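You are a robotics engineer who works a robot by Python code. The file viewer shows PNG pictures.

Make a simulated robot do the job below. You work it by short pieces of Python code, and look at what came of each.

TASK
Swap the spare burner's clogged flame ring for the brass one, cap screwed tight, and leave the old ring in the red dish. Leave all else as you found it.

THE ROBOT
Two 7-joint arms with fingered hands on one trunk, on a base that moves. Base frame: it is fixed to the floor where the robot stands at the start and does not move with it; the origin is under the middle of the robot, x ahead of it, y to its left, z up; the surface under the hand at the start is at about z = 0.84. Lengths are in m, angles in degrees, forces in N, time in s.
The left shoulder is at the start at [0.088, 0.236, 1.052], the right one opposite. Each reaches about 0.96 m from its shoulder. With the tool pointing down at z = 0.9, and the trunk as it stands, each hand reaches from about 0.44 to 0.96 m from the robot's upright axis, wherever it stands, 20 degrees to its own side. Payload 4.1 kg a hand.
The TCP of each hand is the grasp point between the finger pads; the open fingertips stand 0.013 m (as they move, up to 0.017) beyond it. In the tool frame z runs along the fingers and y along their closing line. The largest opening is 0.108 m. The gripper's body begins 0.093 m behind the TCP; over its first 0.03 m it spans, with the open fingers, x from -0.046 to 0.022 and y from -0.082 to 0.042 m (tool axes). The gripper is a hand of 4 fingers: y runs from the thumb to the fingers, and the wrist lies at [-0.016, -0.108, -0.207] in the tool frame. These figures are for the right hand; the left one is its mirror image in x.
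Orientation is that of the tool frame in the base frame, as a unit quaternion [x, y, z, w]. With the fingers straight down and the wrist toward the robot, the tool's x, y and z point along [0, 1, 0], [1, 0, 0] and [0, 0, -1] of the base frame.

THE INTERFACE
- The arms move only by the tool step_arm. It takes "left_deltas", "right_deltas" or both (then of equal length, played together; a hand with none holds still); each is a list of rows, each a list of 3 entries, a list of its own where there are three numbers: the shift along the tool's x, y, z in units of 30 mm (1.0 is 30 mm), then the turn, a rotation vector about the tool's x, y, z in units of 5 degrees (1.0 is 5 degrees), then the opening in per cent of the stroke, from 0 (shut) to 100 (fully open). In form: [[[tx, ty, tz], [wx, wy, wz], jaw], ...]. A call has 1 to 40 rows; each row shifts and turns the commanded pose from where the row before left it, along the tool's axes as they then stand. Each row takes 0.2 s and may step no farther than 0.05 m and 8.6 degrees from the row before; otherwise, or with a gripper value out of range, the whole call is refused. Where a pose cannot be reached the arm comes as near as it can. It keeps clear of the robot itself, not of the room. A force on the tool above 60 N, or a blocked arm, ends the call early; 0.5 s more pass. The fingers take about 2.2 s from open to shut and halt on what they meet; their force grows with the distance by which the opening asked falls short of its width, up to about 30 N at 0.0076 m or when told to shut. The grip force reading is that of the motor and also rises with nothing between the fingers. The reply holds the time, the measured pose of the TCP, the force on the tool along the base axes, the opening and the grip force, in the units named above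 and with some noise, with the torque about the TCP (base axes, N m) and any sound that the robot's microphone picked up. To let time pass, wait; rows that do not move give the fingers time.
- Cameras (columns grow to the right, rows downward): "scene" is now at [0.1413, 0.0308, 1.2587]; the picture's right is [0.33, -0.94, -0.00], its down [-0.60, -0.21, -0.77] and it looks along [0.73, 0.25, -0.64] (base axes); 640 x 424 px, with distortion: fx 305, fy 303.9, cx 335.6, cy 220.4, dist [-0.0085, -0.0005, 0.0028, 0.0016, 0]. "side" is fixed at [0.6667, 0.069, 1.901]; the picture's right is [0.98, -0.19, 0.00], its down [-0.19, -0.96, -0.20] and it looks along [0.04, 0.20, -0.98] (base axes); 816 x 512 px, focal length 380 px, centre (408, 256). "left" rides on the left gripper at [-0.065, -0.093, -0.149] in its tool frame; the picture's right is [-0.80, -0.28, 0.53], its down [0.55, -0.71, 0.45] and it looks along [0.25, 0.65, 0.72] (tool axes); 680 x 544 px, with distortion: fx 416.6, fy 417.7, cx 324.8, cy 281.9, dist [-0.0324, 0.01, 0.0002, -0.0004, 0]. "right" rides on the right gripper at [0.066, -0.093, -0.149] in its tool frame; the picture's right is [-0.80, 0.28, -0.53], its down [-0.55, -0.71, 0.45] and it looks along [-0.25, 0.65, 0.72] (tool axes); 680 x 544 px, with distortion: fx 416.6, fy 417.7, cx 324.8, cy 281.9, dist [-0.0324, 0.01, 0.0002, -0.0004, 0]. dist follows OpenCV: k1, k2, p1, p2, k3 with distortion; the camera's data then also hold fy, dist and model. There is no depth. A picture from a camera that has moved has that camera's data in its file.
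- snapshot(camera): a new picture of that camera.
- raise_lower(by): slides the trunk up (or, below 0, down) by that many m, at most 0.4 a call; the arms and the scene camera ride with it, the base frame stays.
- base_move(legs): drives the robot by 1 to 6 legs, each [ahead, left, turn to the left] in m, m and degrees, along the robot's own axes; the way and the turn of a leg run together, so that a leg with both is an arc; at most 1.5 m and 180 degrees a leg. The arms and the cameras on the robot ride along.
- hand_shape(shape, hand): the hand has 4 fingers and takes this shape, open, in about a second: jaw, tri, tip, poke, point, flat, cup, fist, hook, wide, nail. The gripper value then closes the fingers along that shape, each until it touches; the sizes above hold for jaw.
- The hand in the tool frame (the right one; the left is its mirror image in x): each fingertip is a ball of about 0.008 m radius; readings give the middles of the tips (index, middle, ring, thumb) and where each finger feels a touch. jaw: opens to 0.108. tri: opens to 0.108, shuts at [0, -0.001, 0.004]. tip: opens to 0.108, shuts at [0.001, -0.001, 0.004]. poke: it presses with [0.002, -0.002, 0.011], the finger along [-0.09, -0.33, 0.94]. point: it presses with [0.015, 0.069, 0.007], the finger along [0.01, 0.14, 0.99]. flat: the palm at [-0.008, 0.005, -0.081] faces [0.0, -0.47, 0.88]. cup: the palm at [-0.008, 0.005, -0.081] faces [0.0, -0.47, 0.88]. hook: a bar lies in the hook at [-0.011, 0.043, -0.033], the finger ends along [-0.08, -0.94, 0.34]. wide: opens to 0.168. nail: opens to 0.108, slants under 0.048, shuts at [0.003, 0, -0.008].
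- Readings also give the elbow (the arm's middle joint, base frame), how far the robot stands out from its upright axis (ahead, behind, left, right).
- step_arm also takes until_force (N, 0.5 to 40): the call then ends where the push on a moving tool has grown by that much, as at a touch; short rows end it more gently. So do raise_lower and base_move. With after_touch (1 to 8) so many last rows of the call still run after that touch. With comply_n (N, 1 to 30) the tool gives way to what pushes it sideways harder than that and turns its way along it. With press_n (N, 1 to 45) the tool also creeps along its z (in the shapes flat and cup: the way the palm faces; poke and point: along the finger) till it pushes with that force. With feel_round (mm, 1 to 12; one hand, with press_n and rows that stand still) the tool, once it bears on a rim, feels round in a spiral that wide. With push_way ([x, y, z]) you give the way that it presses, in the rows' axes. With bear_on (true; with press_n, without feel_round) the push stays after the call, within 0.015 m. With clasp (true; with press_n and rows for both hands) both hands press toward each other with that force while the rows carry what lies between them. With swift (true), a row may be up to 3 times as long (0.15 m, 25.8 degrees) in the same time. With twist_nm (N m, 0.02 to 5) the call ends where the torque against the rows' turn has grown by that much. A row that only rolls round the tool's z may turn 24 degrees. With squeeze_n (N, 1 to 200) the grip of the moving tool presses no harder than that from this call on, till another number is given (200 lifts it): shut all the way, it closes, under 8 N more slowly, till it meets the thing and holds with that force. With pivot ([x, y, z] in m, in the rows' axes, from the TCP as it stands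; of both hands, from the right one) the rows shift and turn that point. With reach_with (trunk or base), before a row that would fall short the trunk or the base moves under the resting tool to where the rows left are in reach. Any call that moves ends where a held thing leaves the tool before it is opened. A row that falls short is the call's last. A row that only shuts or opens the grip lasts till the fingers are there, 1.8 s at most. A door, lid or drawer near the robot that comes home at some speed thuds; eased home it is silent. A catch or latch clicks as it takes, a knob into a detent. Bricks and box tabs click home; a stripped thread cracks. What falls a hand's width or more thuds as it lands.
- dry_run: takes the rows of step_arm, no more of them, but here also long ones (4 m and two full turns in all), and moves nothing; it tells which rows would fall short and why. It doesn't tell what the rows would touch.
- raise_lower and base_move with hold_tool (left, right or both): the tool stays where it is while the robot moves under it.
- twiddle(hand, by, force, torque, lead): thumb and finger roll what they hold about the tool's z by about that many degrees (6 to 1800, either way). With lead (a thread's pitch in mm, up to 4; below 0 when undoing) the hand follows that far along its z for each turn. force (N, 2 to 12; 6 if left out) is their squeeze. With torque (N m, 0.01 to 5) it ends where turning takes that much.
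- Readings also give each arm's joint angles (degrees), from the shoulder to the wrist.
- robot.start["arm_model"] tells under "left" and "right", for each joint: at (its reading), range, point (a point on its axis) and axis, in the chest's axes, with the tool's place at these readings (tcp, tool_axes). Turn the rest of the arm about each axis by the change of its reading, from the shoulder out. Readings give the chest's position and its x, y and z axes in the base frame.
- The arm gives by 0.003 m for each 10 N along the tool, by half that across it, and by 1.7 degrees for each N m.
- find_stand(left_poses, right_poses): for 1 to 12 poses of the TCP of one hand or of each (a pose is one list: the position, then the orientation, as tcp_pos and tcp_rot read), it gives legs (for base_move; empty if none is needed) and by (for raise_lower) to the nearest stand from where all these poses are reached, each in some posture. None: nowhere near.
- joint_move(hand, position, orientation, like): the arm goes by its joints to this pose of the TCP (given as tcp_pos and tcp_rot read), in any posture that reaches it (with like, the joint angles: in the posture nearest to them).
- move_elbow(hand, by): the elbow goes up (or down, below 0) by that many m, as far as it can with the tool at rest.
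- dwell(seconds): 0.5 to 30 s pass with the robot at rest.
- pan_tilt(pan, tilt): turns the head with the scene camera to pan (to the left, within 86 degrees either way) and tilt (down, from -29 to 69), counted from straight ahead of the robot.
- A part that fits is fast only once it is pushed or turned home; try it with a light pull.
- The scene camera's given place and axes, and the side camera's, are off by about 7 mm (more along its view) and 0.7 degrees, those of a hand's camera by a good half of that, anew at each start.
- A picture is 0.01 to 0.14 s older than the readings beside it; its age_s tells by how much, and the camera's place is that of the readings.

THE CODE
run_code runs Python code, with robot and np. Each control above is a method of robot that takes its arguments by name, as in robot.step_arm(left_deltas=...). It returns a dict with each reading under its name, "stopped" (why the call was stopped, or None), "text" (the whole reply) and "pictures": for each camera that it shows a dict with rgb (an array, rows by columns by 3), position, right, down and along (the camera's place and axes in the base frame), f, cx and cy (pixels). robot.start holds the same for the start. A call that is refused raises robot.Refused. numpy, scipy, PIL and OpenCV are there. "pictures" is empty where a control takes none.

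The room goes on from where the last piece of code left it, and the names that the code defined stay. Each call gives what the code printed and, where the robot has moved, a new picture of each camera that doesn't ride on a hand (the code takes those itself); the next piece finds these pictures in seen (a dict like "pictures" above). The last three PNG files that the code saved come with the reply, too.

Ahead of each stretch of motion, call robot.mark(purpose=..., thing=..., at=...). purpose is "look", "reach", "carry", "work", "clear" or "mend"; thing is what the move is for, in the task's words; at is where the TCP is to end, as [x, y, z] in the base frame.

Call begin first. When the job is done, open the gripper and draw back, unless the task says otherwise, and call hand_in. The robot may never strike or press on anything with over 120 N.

Request:
begin()

```text
The code runs in /workdir/runs/start0.
t: 0.0
left_tcp_pos: [0.532, 0.3504, 1.0609]
left_tcp_rot: [0.707, 0.708, -0.001, 0.0]
left_ft_force: [0.4, -0.1, 0.3]
left_ft_torque: [0.0, -0.01, 0.0]
left_grip_width: 0.1072
left_grip_force: 0.1
left_shape: jaw
left_fingertips: [[-0.0089, 0.0605, 0.0033], [0.0098, 0.0621, 0.0035], [0.0279, 0.0621, 0.0005], [0.0071, -0.0614, 0.0031]]
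left_joint angles: [55.3, 86.4, -17.7, 131.3, 84.4, -93.2, 57.7]
left_elbow: [0.2221, 0.591, 1.1046]
right_tcp_pos: [0.5786, -0.173, 1.0432]
right_tcp_rot: [0.708, 0.707, -0.001, 0.0]
right_ft_force: [-0.3, -0.2, 0.3]
right_ft_torque: [0.0, -0.01, 0.0]
right_grip_width: 0.1078
right_grip_force: 0.1
right_shape: jaw
right_fingertips: [[0.0088, 0.0612, 0.0038], [-0.01, 0.0628, 0.0045], [-0.028, 0.0621, 0.0005], [-0.0071, -0.061, 0.0015]]
right_joint angles: [81.6, 61.7, -39.4, 107.5, -107.5, 100.9, -123.4]
right_elbow: [0.3778, -0.4835, 1.1189]
trunk travel left (down, up): [-0.55, 0.39]
robot x, y, heading: [0.0017, -0.001, 0.4]
stands out: [0.661, 0.289, 0.667, 0.562]
chest position: [0.0034, 0.0003, 1.0434]
chest axes: [[1.0, 0.0, -0.0037], [0.0, 1.0, -0.0006], [0.0037, 0.0006, 1.0]]
head pan, tilt: [19.1, 39.5]
at 0 s; pictures: scene, side
```

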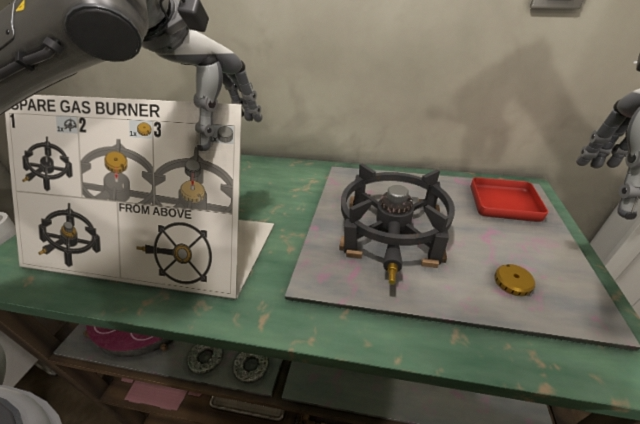

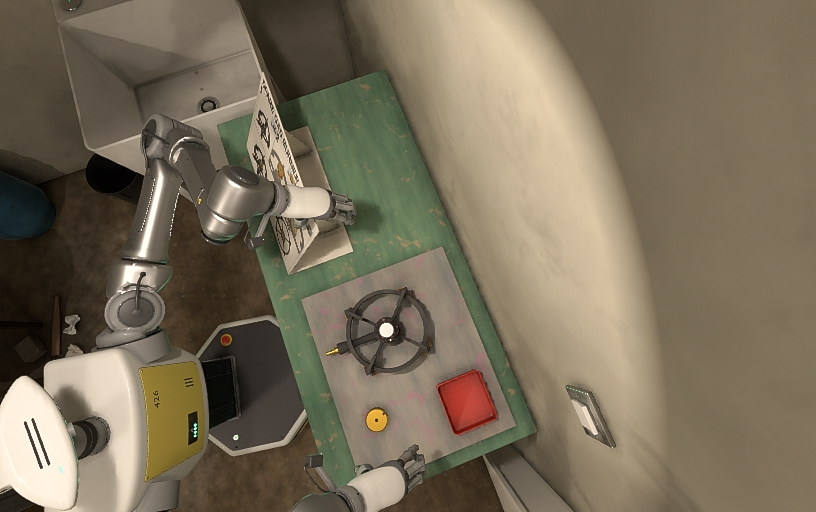

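```python
from PIL import Image
import cv2, os
print(os.getcwd())
print(robot.start.keys())
P=robot.start['pictures']
for k,v in P.items(): print(k,{a:(b if a!='rgb' else b.shape) for a,b in v.items()})
def crop(p,box,s,name):
    im=Image.fromarray(p['rgb']).crop(box)
    im=im.resize((int(im.width*s),int(im.height*s)),Image.LANCZOS); im.save(name)
crop(P['scene'],(0,85,260,305),5,'a.png')
crop(P['scene'],(320,140,570,320),5,'b.png')
crop(P['side'],(300,260,520,450),6,'c.png')
print(robot.start['arm_model'])
```

```text
/workdir/runs/start0
dict_keys(['stopped', 'text', 't', 'left_tcp_pos', 'left_tcp_rot', 'left_ft_force', 'left_ft_torque', 'left_grip_width', 'left_grip_force', 'left_shape', 'left_fingertips', 'left_joint angles', 'left_elbow', 'right_tcp_pos', 'right_tcp_rot', 'right_ft_force', 'right_ft_torque', 'right_grip_width', 'right_grip_force', 'right_shape', 'right_fingertips', 'right_joint angles', 'right_elbow', 'trunk travel left (down, up)', 'robot x, y, heading', 'stands out', 'chest position', 'chest axes', 'head pan, tilt', 'pictures', 'arm_model'])
scene {'position': array([0.1413, 0.0308, 1.2587]), 'right': array([ 3.271e-01, -9.450e-01, -6.000e-04]), 'down': array([-0.6038, -0.2085, -0.7694]), 'along': array([ 0.7269,  0.252 , -0.6388]), 'f': 305.0, 'cx': 335.6, 'cy': 220.4, 'fy': 303.9, 'dist': array([-0.0085, -0.0005,  0.0028,  0.0016,  0.    ]), 'model': 'radial', 'age_s': 0.025, 'rgb': (424, 640, 3)}
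right {'position': array([ 0.485 , -0.1078,  1.1936]), 'right': array([ 0.2843, -0.7978,  0.5317]), 'down': array([-0.7068, -0.5491, -0.4459]), 'along': array([ 0.6478, -0.2491, -0.72  ]), 'f': 416.6, 'cx': 324.8, 'cy': 281.9, 'fy': 417.7, 'dist': array([-0.0324,  0.01  ,  0.0002, -0.0004,  0.    ]), 'model': 'radial', 'age_s': 0.025, 'rgb': (544, 680, 3)}
left {'position': array([0.4399, 0.2841, 1.2104]), 'right': array([-0.2852, -0.7964, -0.5333]), 'down': array([-0.7045,  0.5514, -0.4468]), 'along': array([ 0.65  ,  0.2482, -0.7183]), 'f': 416.6, 'cx': 324.8, 'cy': 281.9, 'fy': 417.7, 'dist': array([-0.0324,  0.01  ,  0.0002, -0.0004,  0.    ]), 'model': 'radial', 'age_s': 0.042, 'rgb': (544, 680, 3)}
side {'position': array([0.6667, 0.069 , 1.901 ]), 'right': array([ 0.9813, -0.1923,  0.    ]), 'down': array([-0.1884, -0.9611, -0.2021]), 'along': array([ 0.0389,  0.1983, -0.9794]), 'f': 379.9, 'cx': 408.0, 'cy': 256.0, 'age_s': 0.068, 'rgb': (512, 816, 3)}
{'left': {'at': [55.27, 86.43, -17.72, 131.26, 84.44, -93.2, 57.69], 'range': [[-66.0, 170.0], [-23.0, 147.0], [-147.0, 147.0], [2.0, 144.0], [-164.0, 164.0], [-115.0, 115.0], [-172.0, 172.0]], 'point': [[0.0662, 0.165, 0.0007], [0.084, 0.2358, 0.0097], [0.1174, 0.3453, 0.0195], [0.2198, 0.5916, 0.0601], [0.2841, 0.5191, 0.1126], [0.4155, 0.3644, 0.2286], [0.4489, 0.3645, 0.1849]], 'axis': [[0.0011, -0.9552, -0.2961], [0.5669, -0.2434, 0.787], [-0.2909, -0.953, -0.0851], [0.5616, -0.0981, -0.8216], [-0.3904, 0.8441, -0.3676], [-0.6717, -0.5342, -0.5133], [-0.6068, -0.0007, 0.7948]], 'slides': [False, False, False, False, False, False, False], 'tcp': [0.525, 0.3484, 0.0223], 'tool_axes': [[0.0, 1.0, 0.0008], [1.0, 0.0, 0.0063], [0.0063, 0.0008, -1.0]]}, 'right': {'at': [81.63, 61.72, -39.43, 107.49, -107.54, 100.93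, -123.35], 'range': [[-66.0, 170.0], [-23.0, 147.0], [-147.0, 147.0], [2.0, 144.0], [-164.0, 164.0], [-115.0, 115.0], [-172.0, 172.0]], 'point': [[0.0662, -0.1663, 0.0004], [0.0876, -0.2344, 0.0182], [0.1686, -0.3149, 0.0309], [0.3749, -0.4825, 0.0774], [0.4345, -0.411, 0.1364], [0.4616, -0.1911, 0.2109], [0.4949, -0.191, 0.1672]], 'axis': [[-0.0011, -0.9555, 0.2949], [-0.142, -0.2918, -0.9459], [0.7049, -0.7007, 0.1103], [-0.4466, -0.3177, 0.8365], [0.3137, 0.8199, 0.4789], [-0.6644, 0.5498, -0.5062], [0.6066, 0.001, -0.795]], 'slides': [False, False, False, False, False, False, False], 'tcp': [0.571, -0.1746, 0.0046], 'tool_axes': [[-0.0006, 1.0, 0.0008], [1.0, 0.0005, 0.006], [0.006, 0.0008, -1.0]]}}
at 0 s; pictures: a.png, b.png, c.png
```

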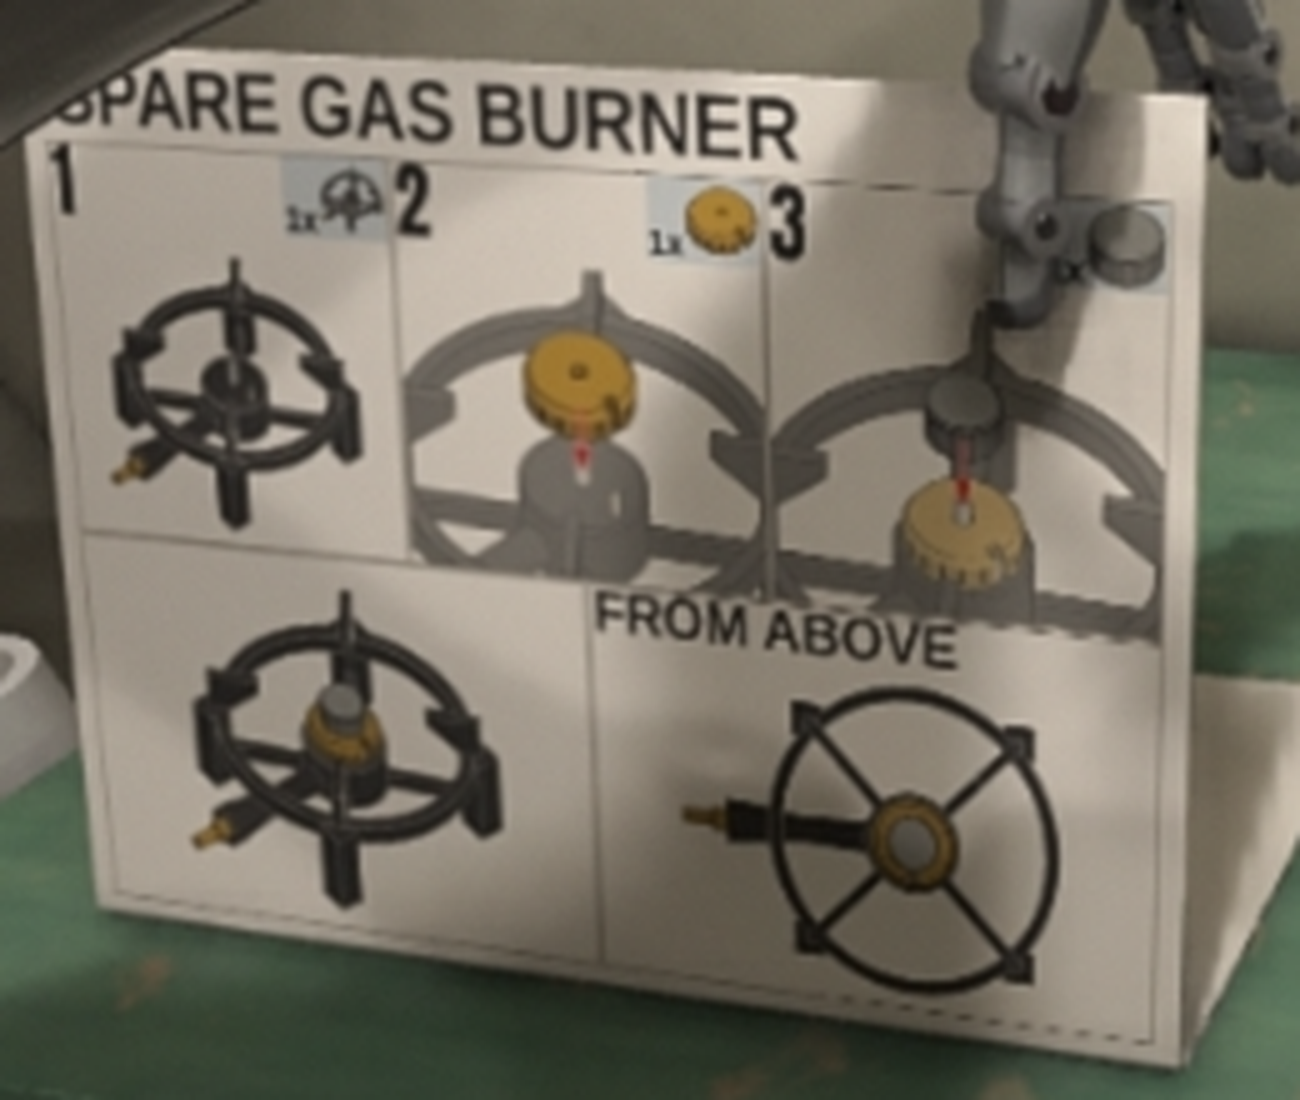

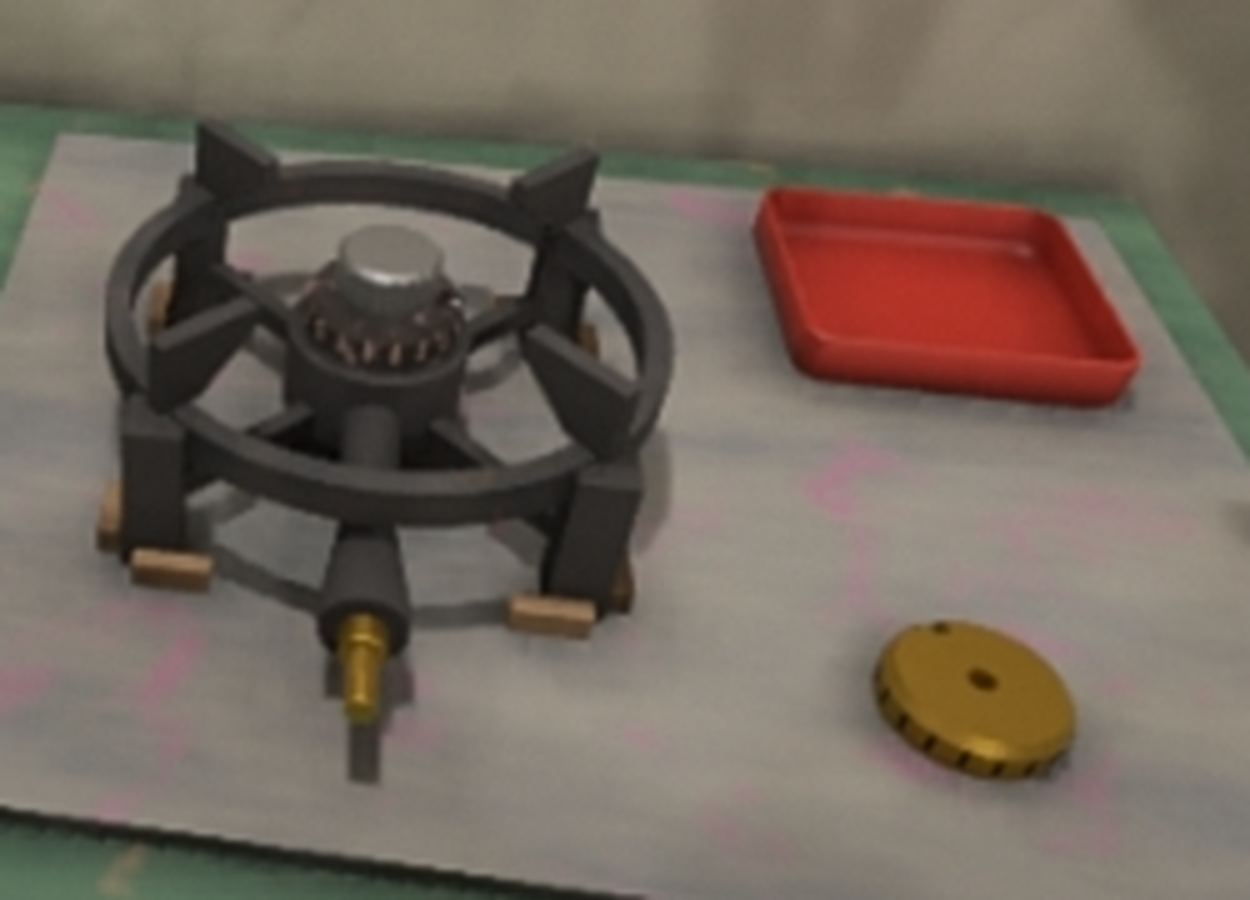

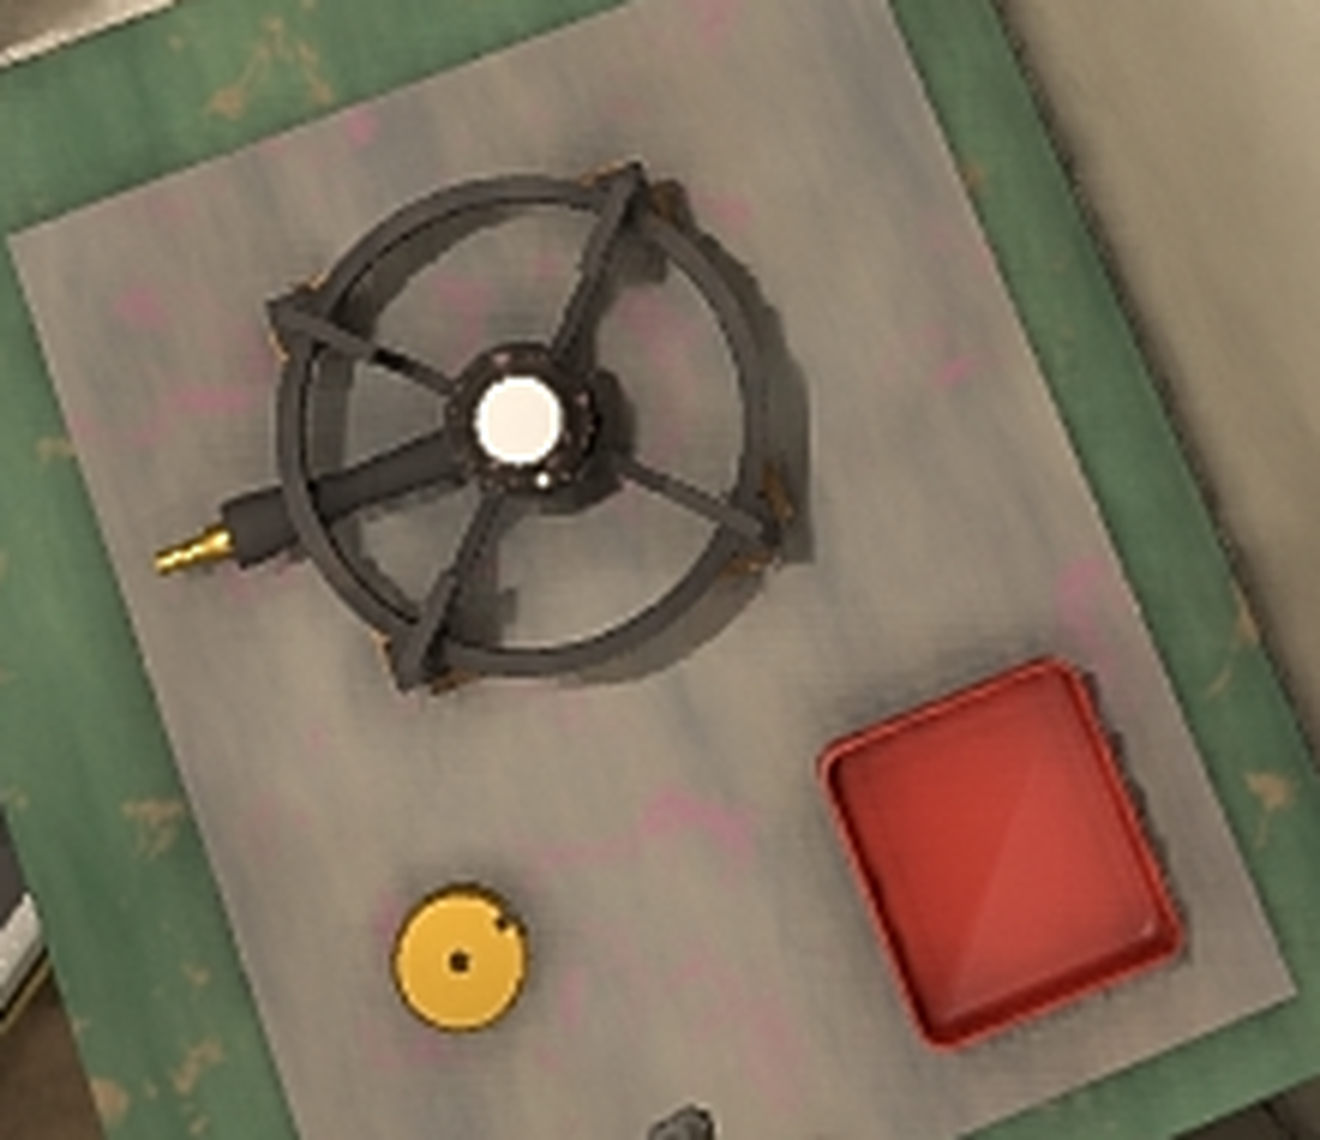

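```python
Image.fromarray(P['right']['rgb']).save('a.png')
Image.fromarray(P['left']['rgb']).save('b.png')
r=robot.snapshot(camera='scene'); print(r['text']); print(r['pictures'].keys())
def avg(cam,n=6):
    ps=[robot.snapshot(camera=cam)['pictures'][cam] for i in range(n)]
    p=dict(ps[-1]); p['rgb']=np.mean([q['rgb'].astype(float) for q in ps],0).round().astype(np.uint8)
    for k in ('position','right','down','along'): p[k]=np.mean([q[k] for q in ps],0)
    return p
S0=avg('scene',8); D0=avg('side',8)
crop(S0,(365,175,430,235),16,'c.png')
```

```text
taken
dict_keys(['scene'])
at 0 s; pictures: a.png, b.png, c.png
```

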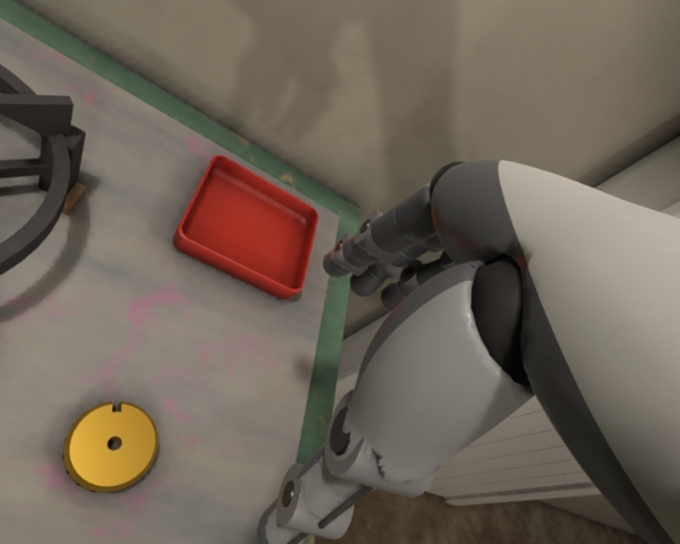

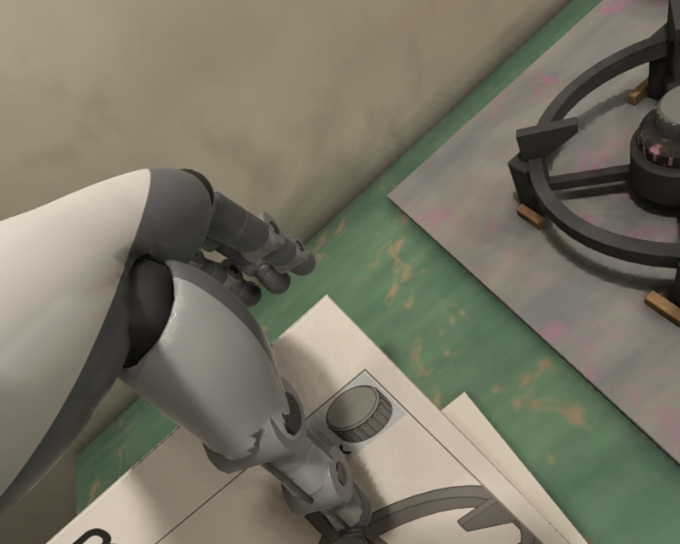

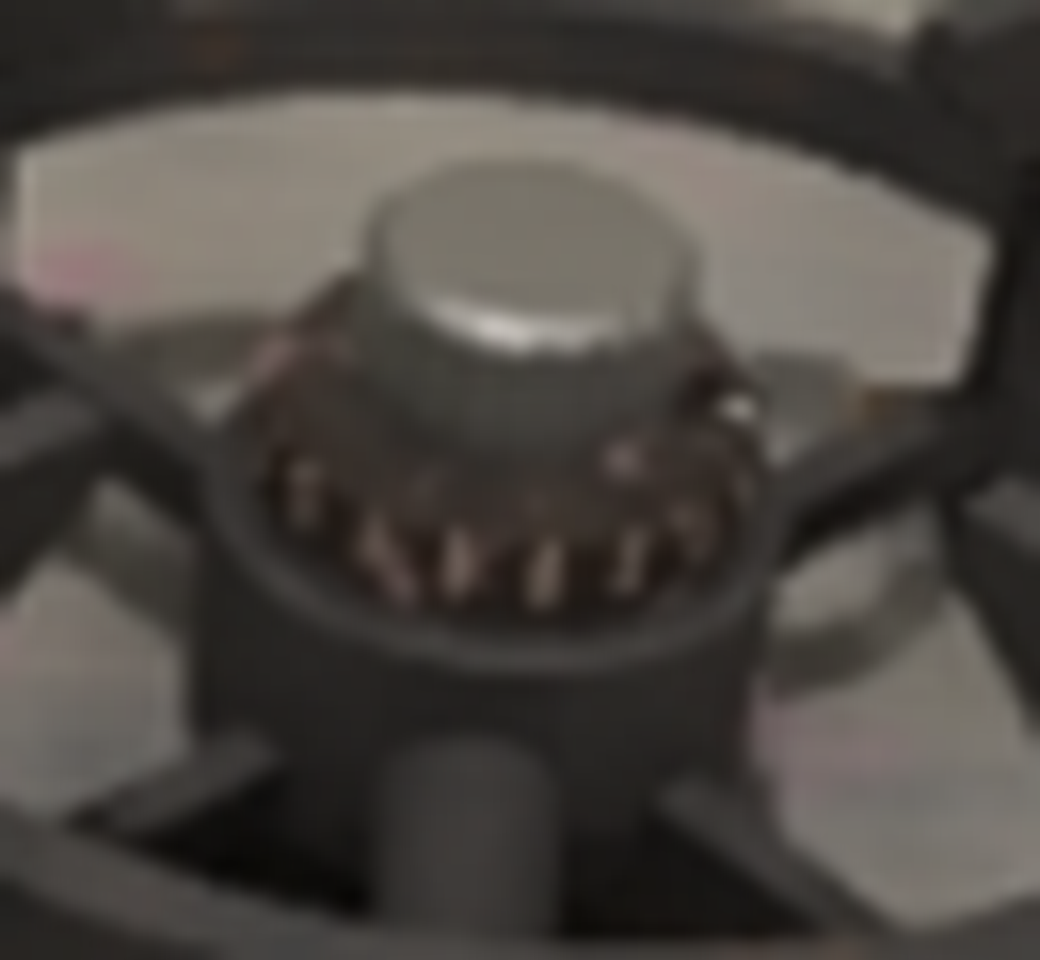

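```python
from scipy.spatial.transform import Rotation as Rot
from scipy.optimize import least_squares
from PIL import ImageDraw
np.set_printoptions(precision=4,suppress=True,linewidth=160)
def KD(p):
    K=np.array([[p['f'],0,p['cx']],[0,p.get('fy',p['f']),p['cy']],[0,0,1.]]); return K,np.array(p.get('dist',np.zeros(5)),float)
def Rc(p):
    M=np.array([p['right'],p['down'],p['along']]).T
    u,s,vt=np.linalg.svd(M); return u@vt
def ray(p,uv):
    K,D=KD(p); x=cv2.undistortPoints(np.array([[uv]],float),K,D)[0,0]
    d=Rc(p)@np.array([x[0],x[1],1]); return np.array(p['position']),d/np.linalg.norm(d)
def onz(p,uv,z):
    o,d=ray(p,uv); return o+d*(z-o[2])/d[2]
def proj(p,X):
    X=np.atleast_2d(X).astype(float); K,D=KD(p)
    Xc=(X-p['position'])@Rc(p)
    return cv2.projectPoints(Xc,np.zeros(3),np.zeros(3),K,D)[0][:,0]
def tri(*obs):
    A=np.zeros((3,3));b=np.zeros(3);rs=[]
    for p,uv in obs:
        o,d=ray(p,uv);M=np.eye(3)-np.outer(d,d);A+=M;b+=M@o;rs.append((o,M))
    X=np.linalg.solve(A,b); return X,[round(float(np.linalg.norm(M@(X-o))),4) for o,M in rs]
def zoom(p,box,s,name,gamma=1.0,pts=None,lines=None,step=None):
    a=p['rgb']
    if gamma!=1: a=(255*(a/255.)**gamma).astype(np.uint8)
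    im=Image.fromarray(a).crop(box); im=im.resize((int(im.width*s),int(im.height*s)),Image.BICUBIC)
    d=ImageDraw.Draw(im)
    f=lambda q:((q[0]-box[0]+.5)*s,(q[1]-box[1]+.5)*s)
    step=step or (10 if s>=5 else 20 if s>=2.5 else 50)
    for u in range((box[0]//step+1)*step,box[2],step):
        x=f((u,0))[0]; d.line([(x,0),(x,8)],fill=(0,255,255)); d.text((x+2,8),str(u),fill=(0,255,255))
    for v in range((box[1]//step+1)*step,box[3],step):
        y=f((0,v))[1]; d.line([(0,y),(8,y)],fill=(0,255,255)); d.text((10,y-4),str(v),fill=(0,255,255))
    if pts is not None:
        for q in pts:
            x,y=f(q); d.line([(x-4,y),(x+4,y)],fill=(0,255,0)); d.line([(x,y-4),(x,y+4)],fill=(0,255,0))
    if lines is not None:
        for L in lines: d.line([f(q) for q in L],fill=(255,0,255),width=1)
    im.save(name)
R0=avg('right',6); L0=avg('left',6)
zoom(R0,(50,385,175,505),8,'a.png')
zoom(L0,(500,60,680,260),5,'b.png',0.7)
zoom(D0,(365,310,410,350),20,'c.png',0.7)
def px(box,s,x,y): return (box[0]+x/s-.5,box[1]+y/s-.5)
sb=(320,140); db=(300,260)
print('brass',tri((S0,px(sb,5,983,679)),(D0,px(db,6,459,962)),(R0,(114.5,443))))
print('brass',tri((S0,px(sb,5,983,679)),(D0,px(db,6,459,962))))
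print('brass',tri((S0,px(sb,5,983,679)),(R0,(114.5,443))))
print('cap',tri((S0,px(sb,5,391,254)),(D0,px(db,6,518,420))))
print('pin',tri((S0,px((365,175),16,738,407)),(D0,px(db,6,543,481))))
```

```text
brass (array([ 0.5449, -0.1286,  0.8747]), [0.011, 0.0052, 0.0058])
brass (array([ 0.5443, -0.1317,  0.8728]), [0.008, 0.008])
brass (array([ 0.543 , -0.1305,  0.8778]), [0.0083, 0.0083])
cap (array([0.6159, 0.0833, 0.9457]), [0.0078, 0.0078])
pin (array([0.6203, 0.0574, 0.927 ]), [0.0076, 0.0076])
at 0 s; pictures: a.png, b.png, c.png
```

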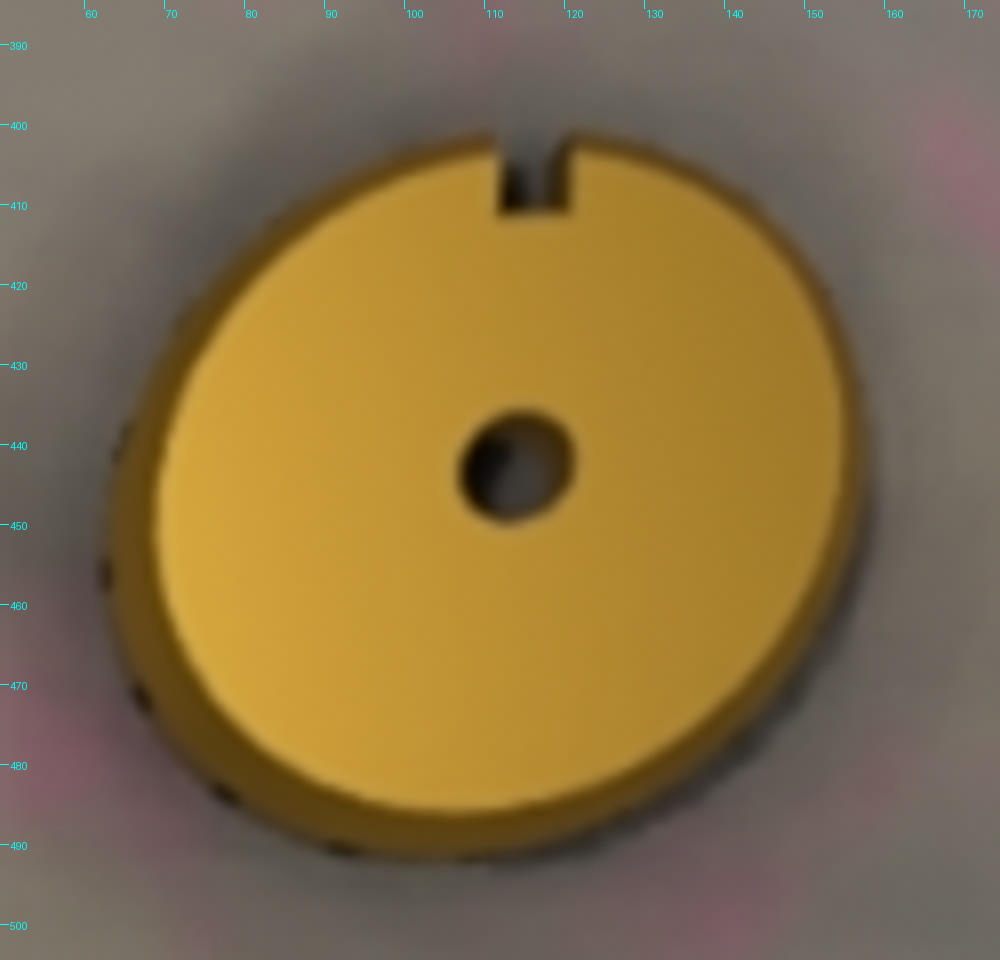

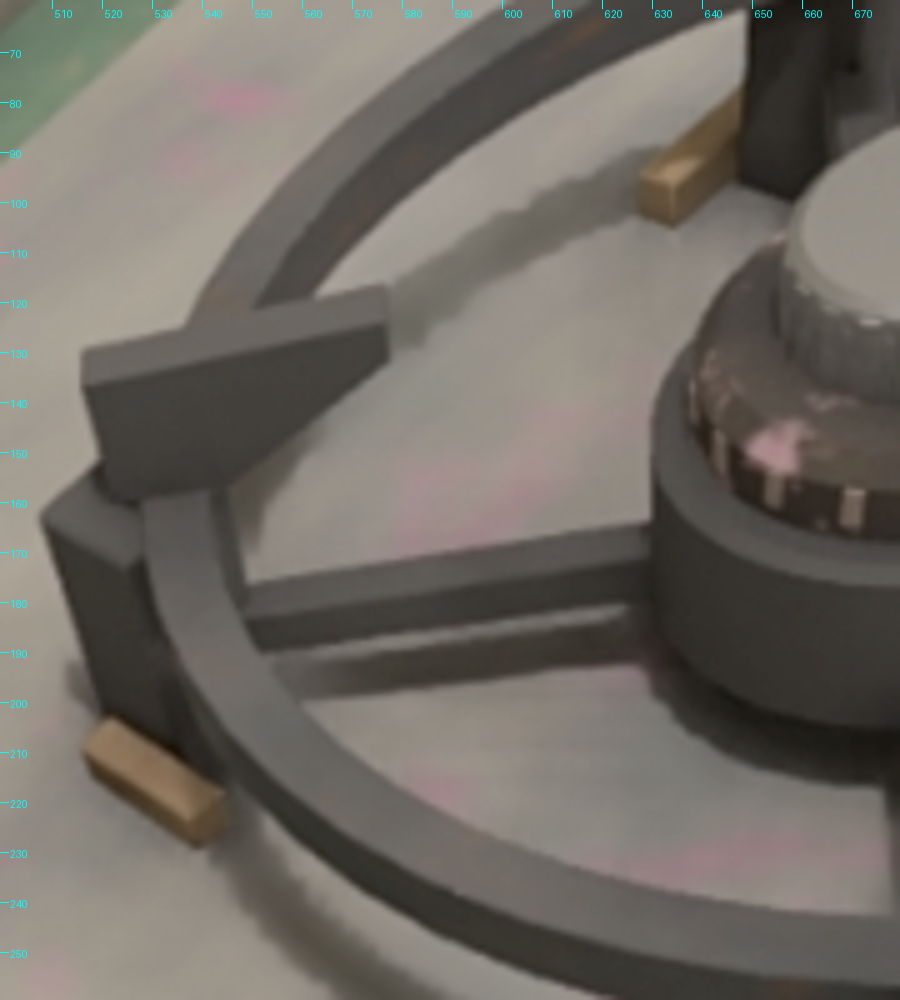

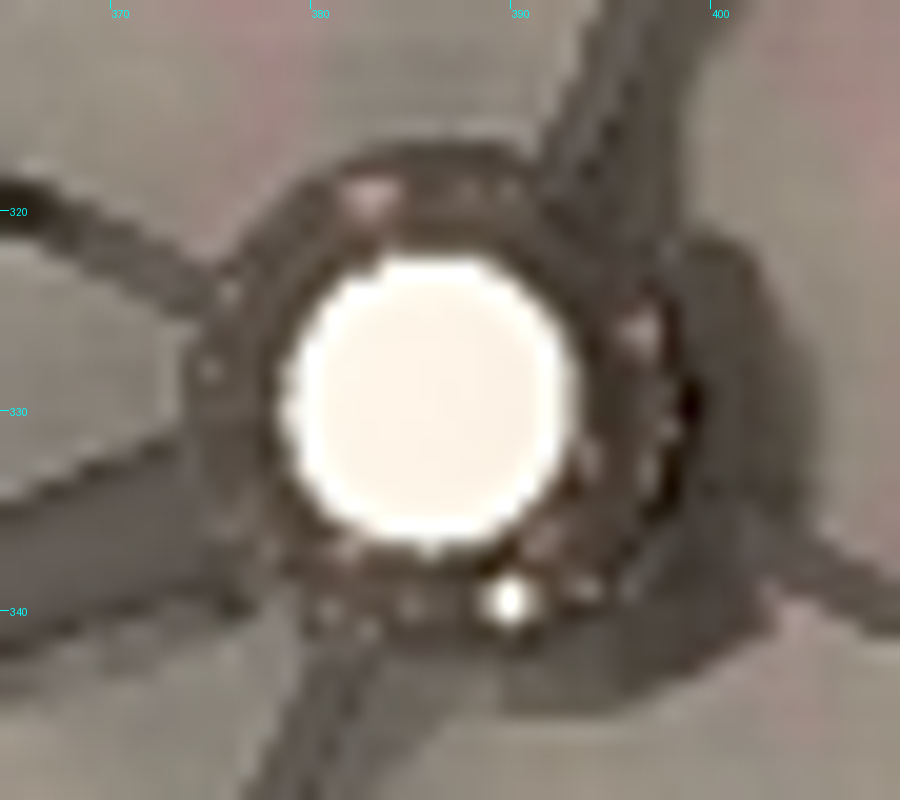

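```python
zoom(S0,(275,150,470,320),7,'a.png',0.8)
zoom(D0,(290,235,530,480),5,'b.png',0.8)
zoom(R0,(0,0,400,400),3,'c.png',0.8)
```

```text
at 0 s; pictures: a.png, b.png, c.png
```

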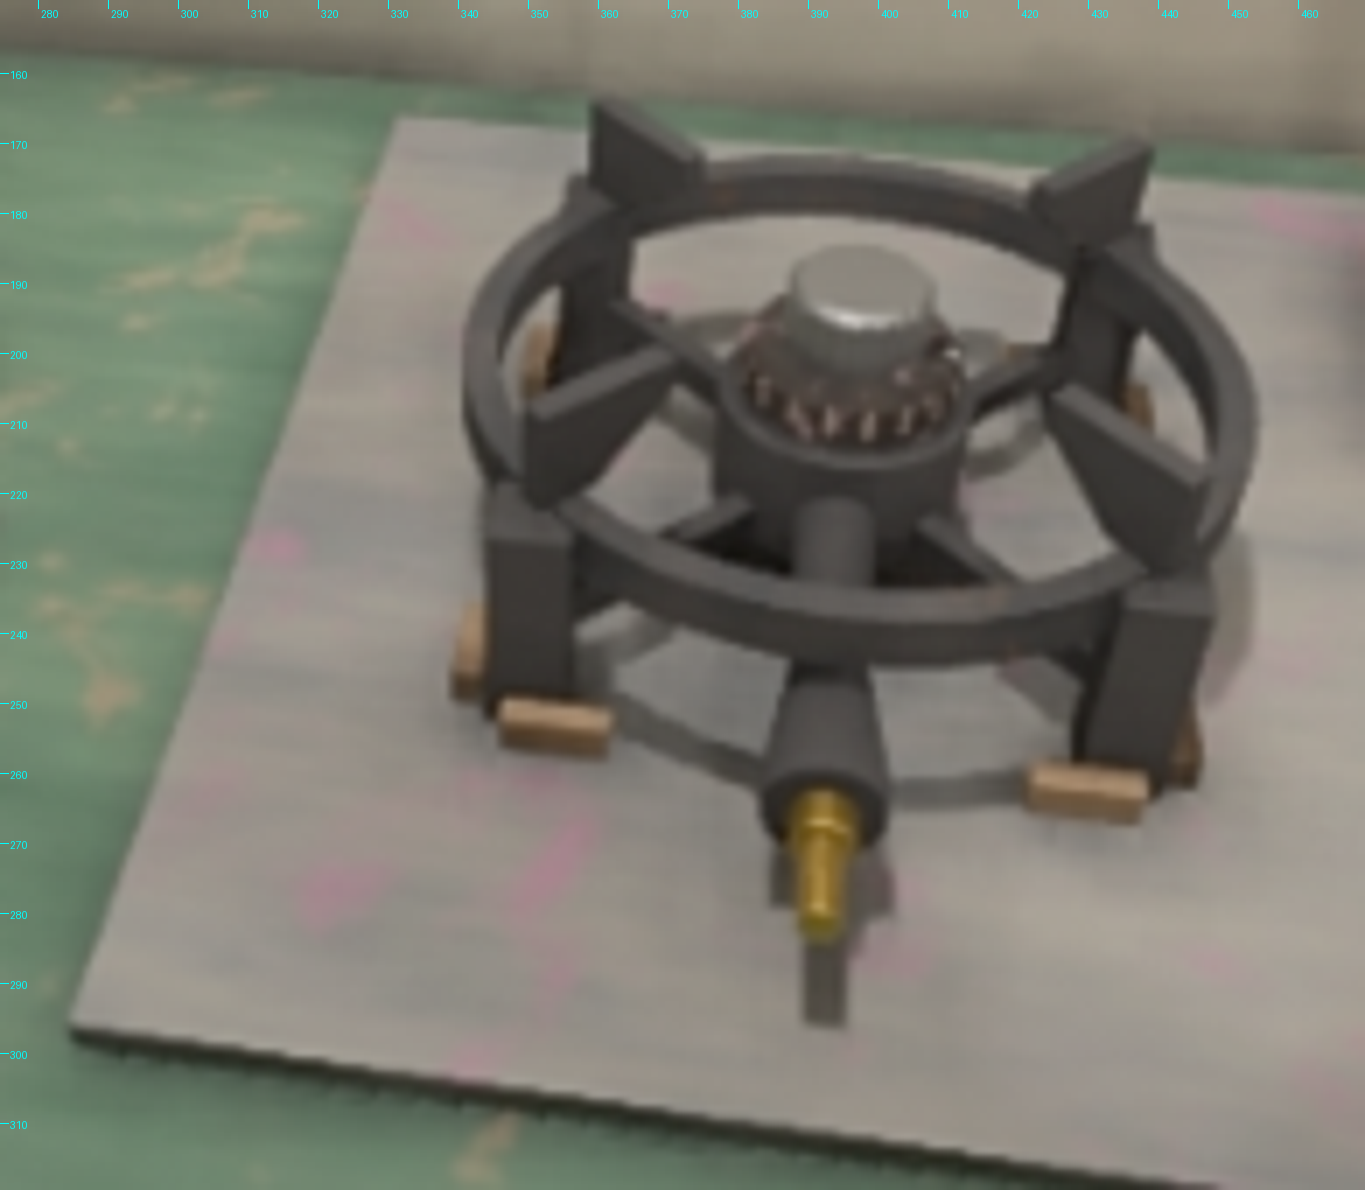

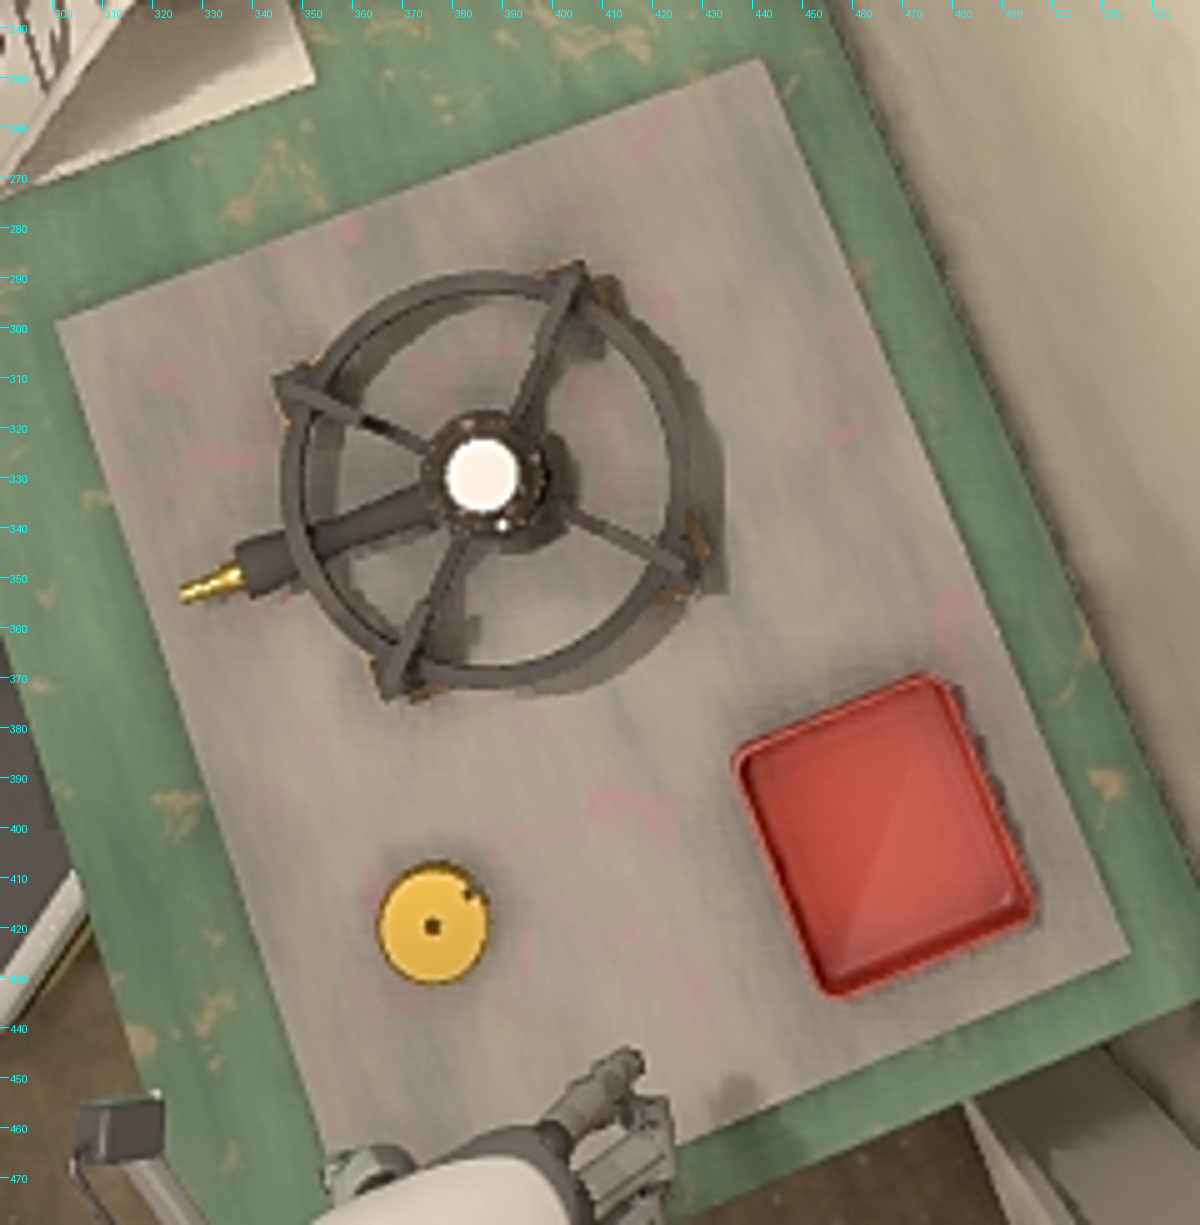

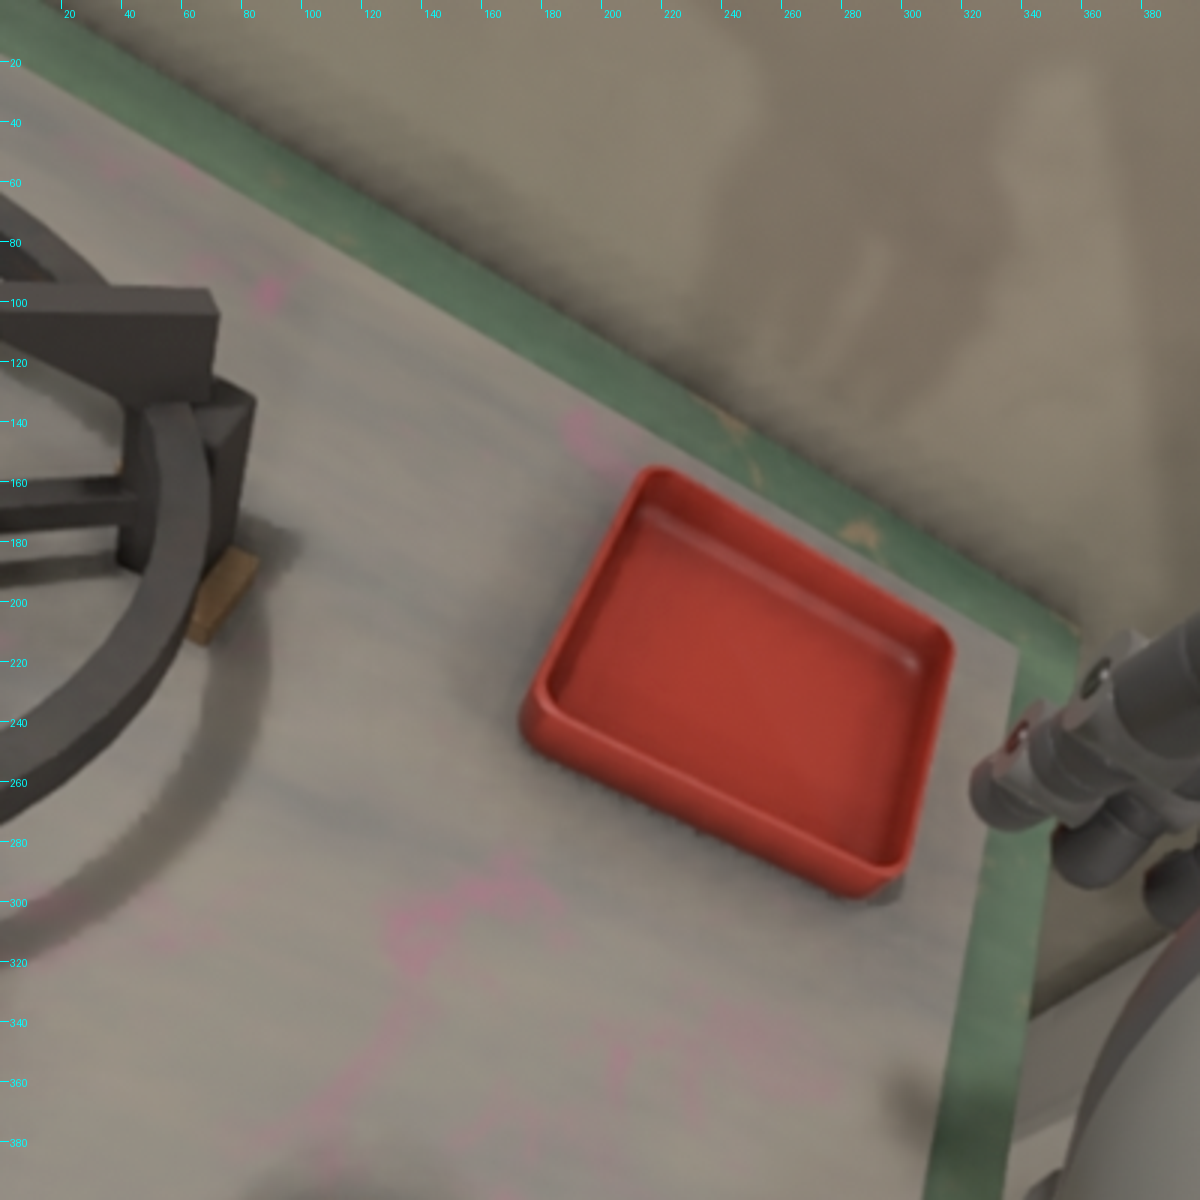

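```python
zoom(S0,(450,120,640,360),5,'a.png',0.8,pts=proj(S0,np.array(robot.start['right_tcp_pos'])+Rot.from_quat(robot.start['right_tcp_rot']).apply(robot.start['right_fingertips'])))
zoom(L0,(280,0,680,480),2.6,'b.png',0.8,pts=proj(L0,np.array(robot.start['left_tcp_pos'])+Rot.from_quat(robot.start['left_tcp_rot']).apply(robot.start['left_fingertips'])))
zoom(R0,(230,200,450,544),3.5,'c.png',0.8,pts=proj(R0,np.array(robot.start['right_tcp_pos'])+Rot.from_quat(robot.start['right_tcp_rot']).apply(robot.start['right_fingertips'])))
```

```text
at 0 s; pictures: a.png, b.png, c.png
```

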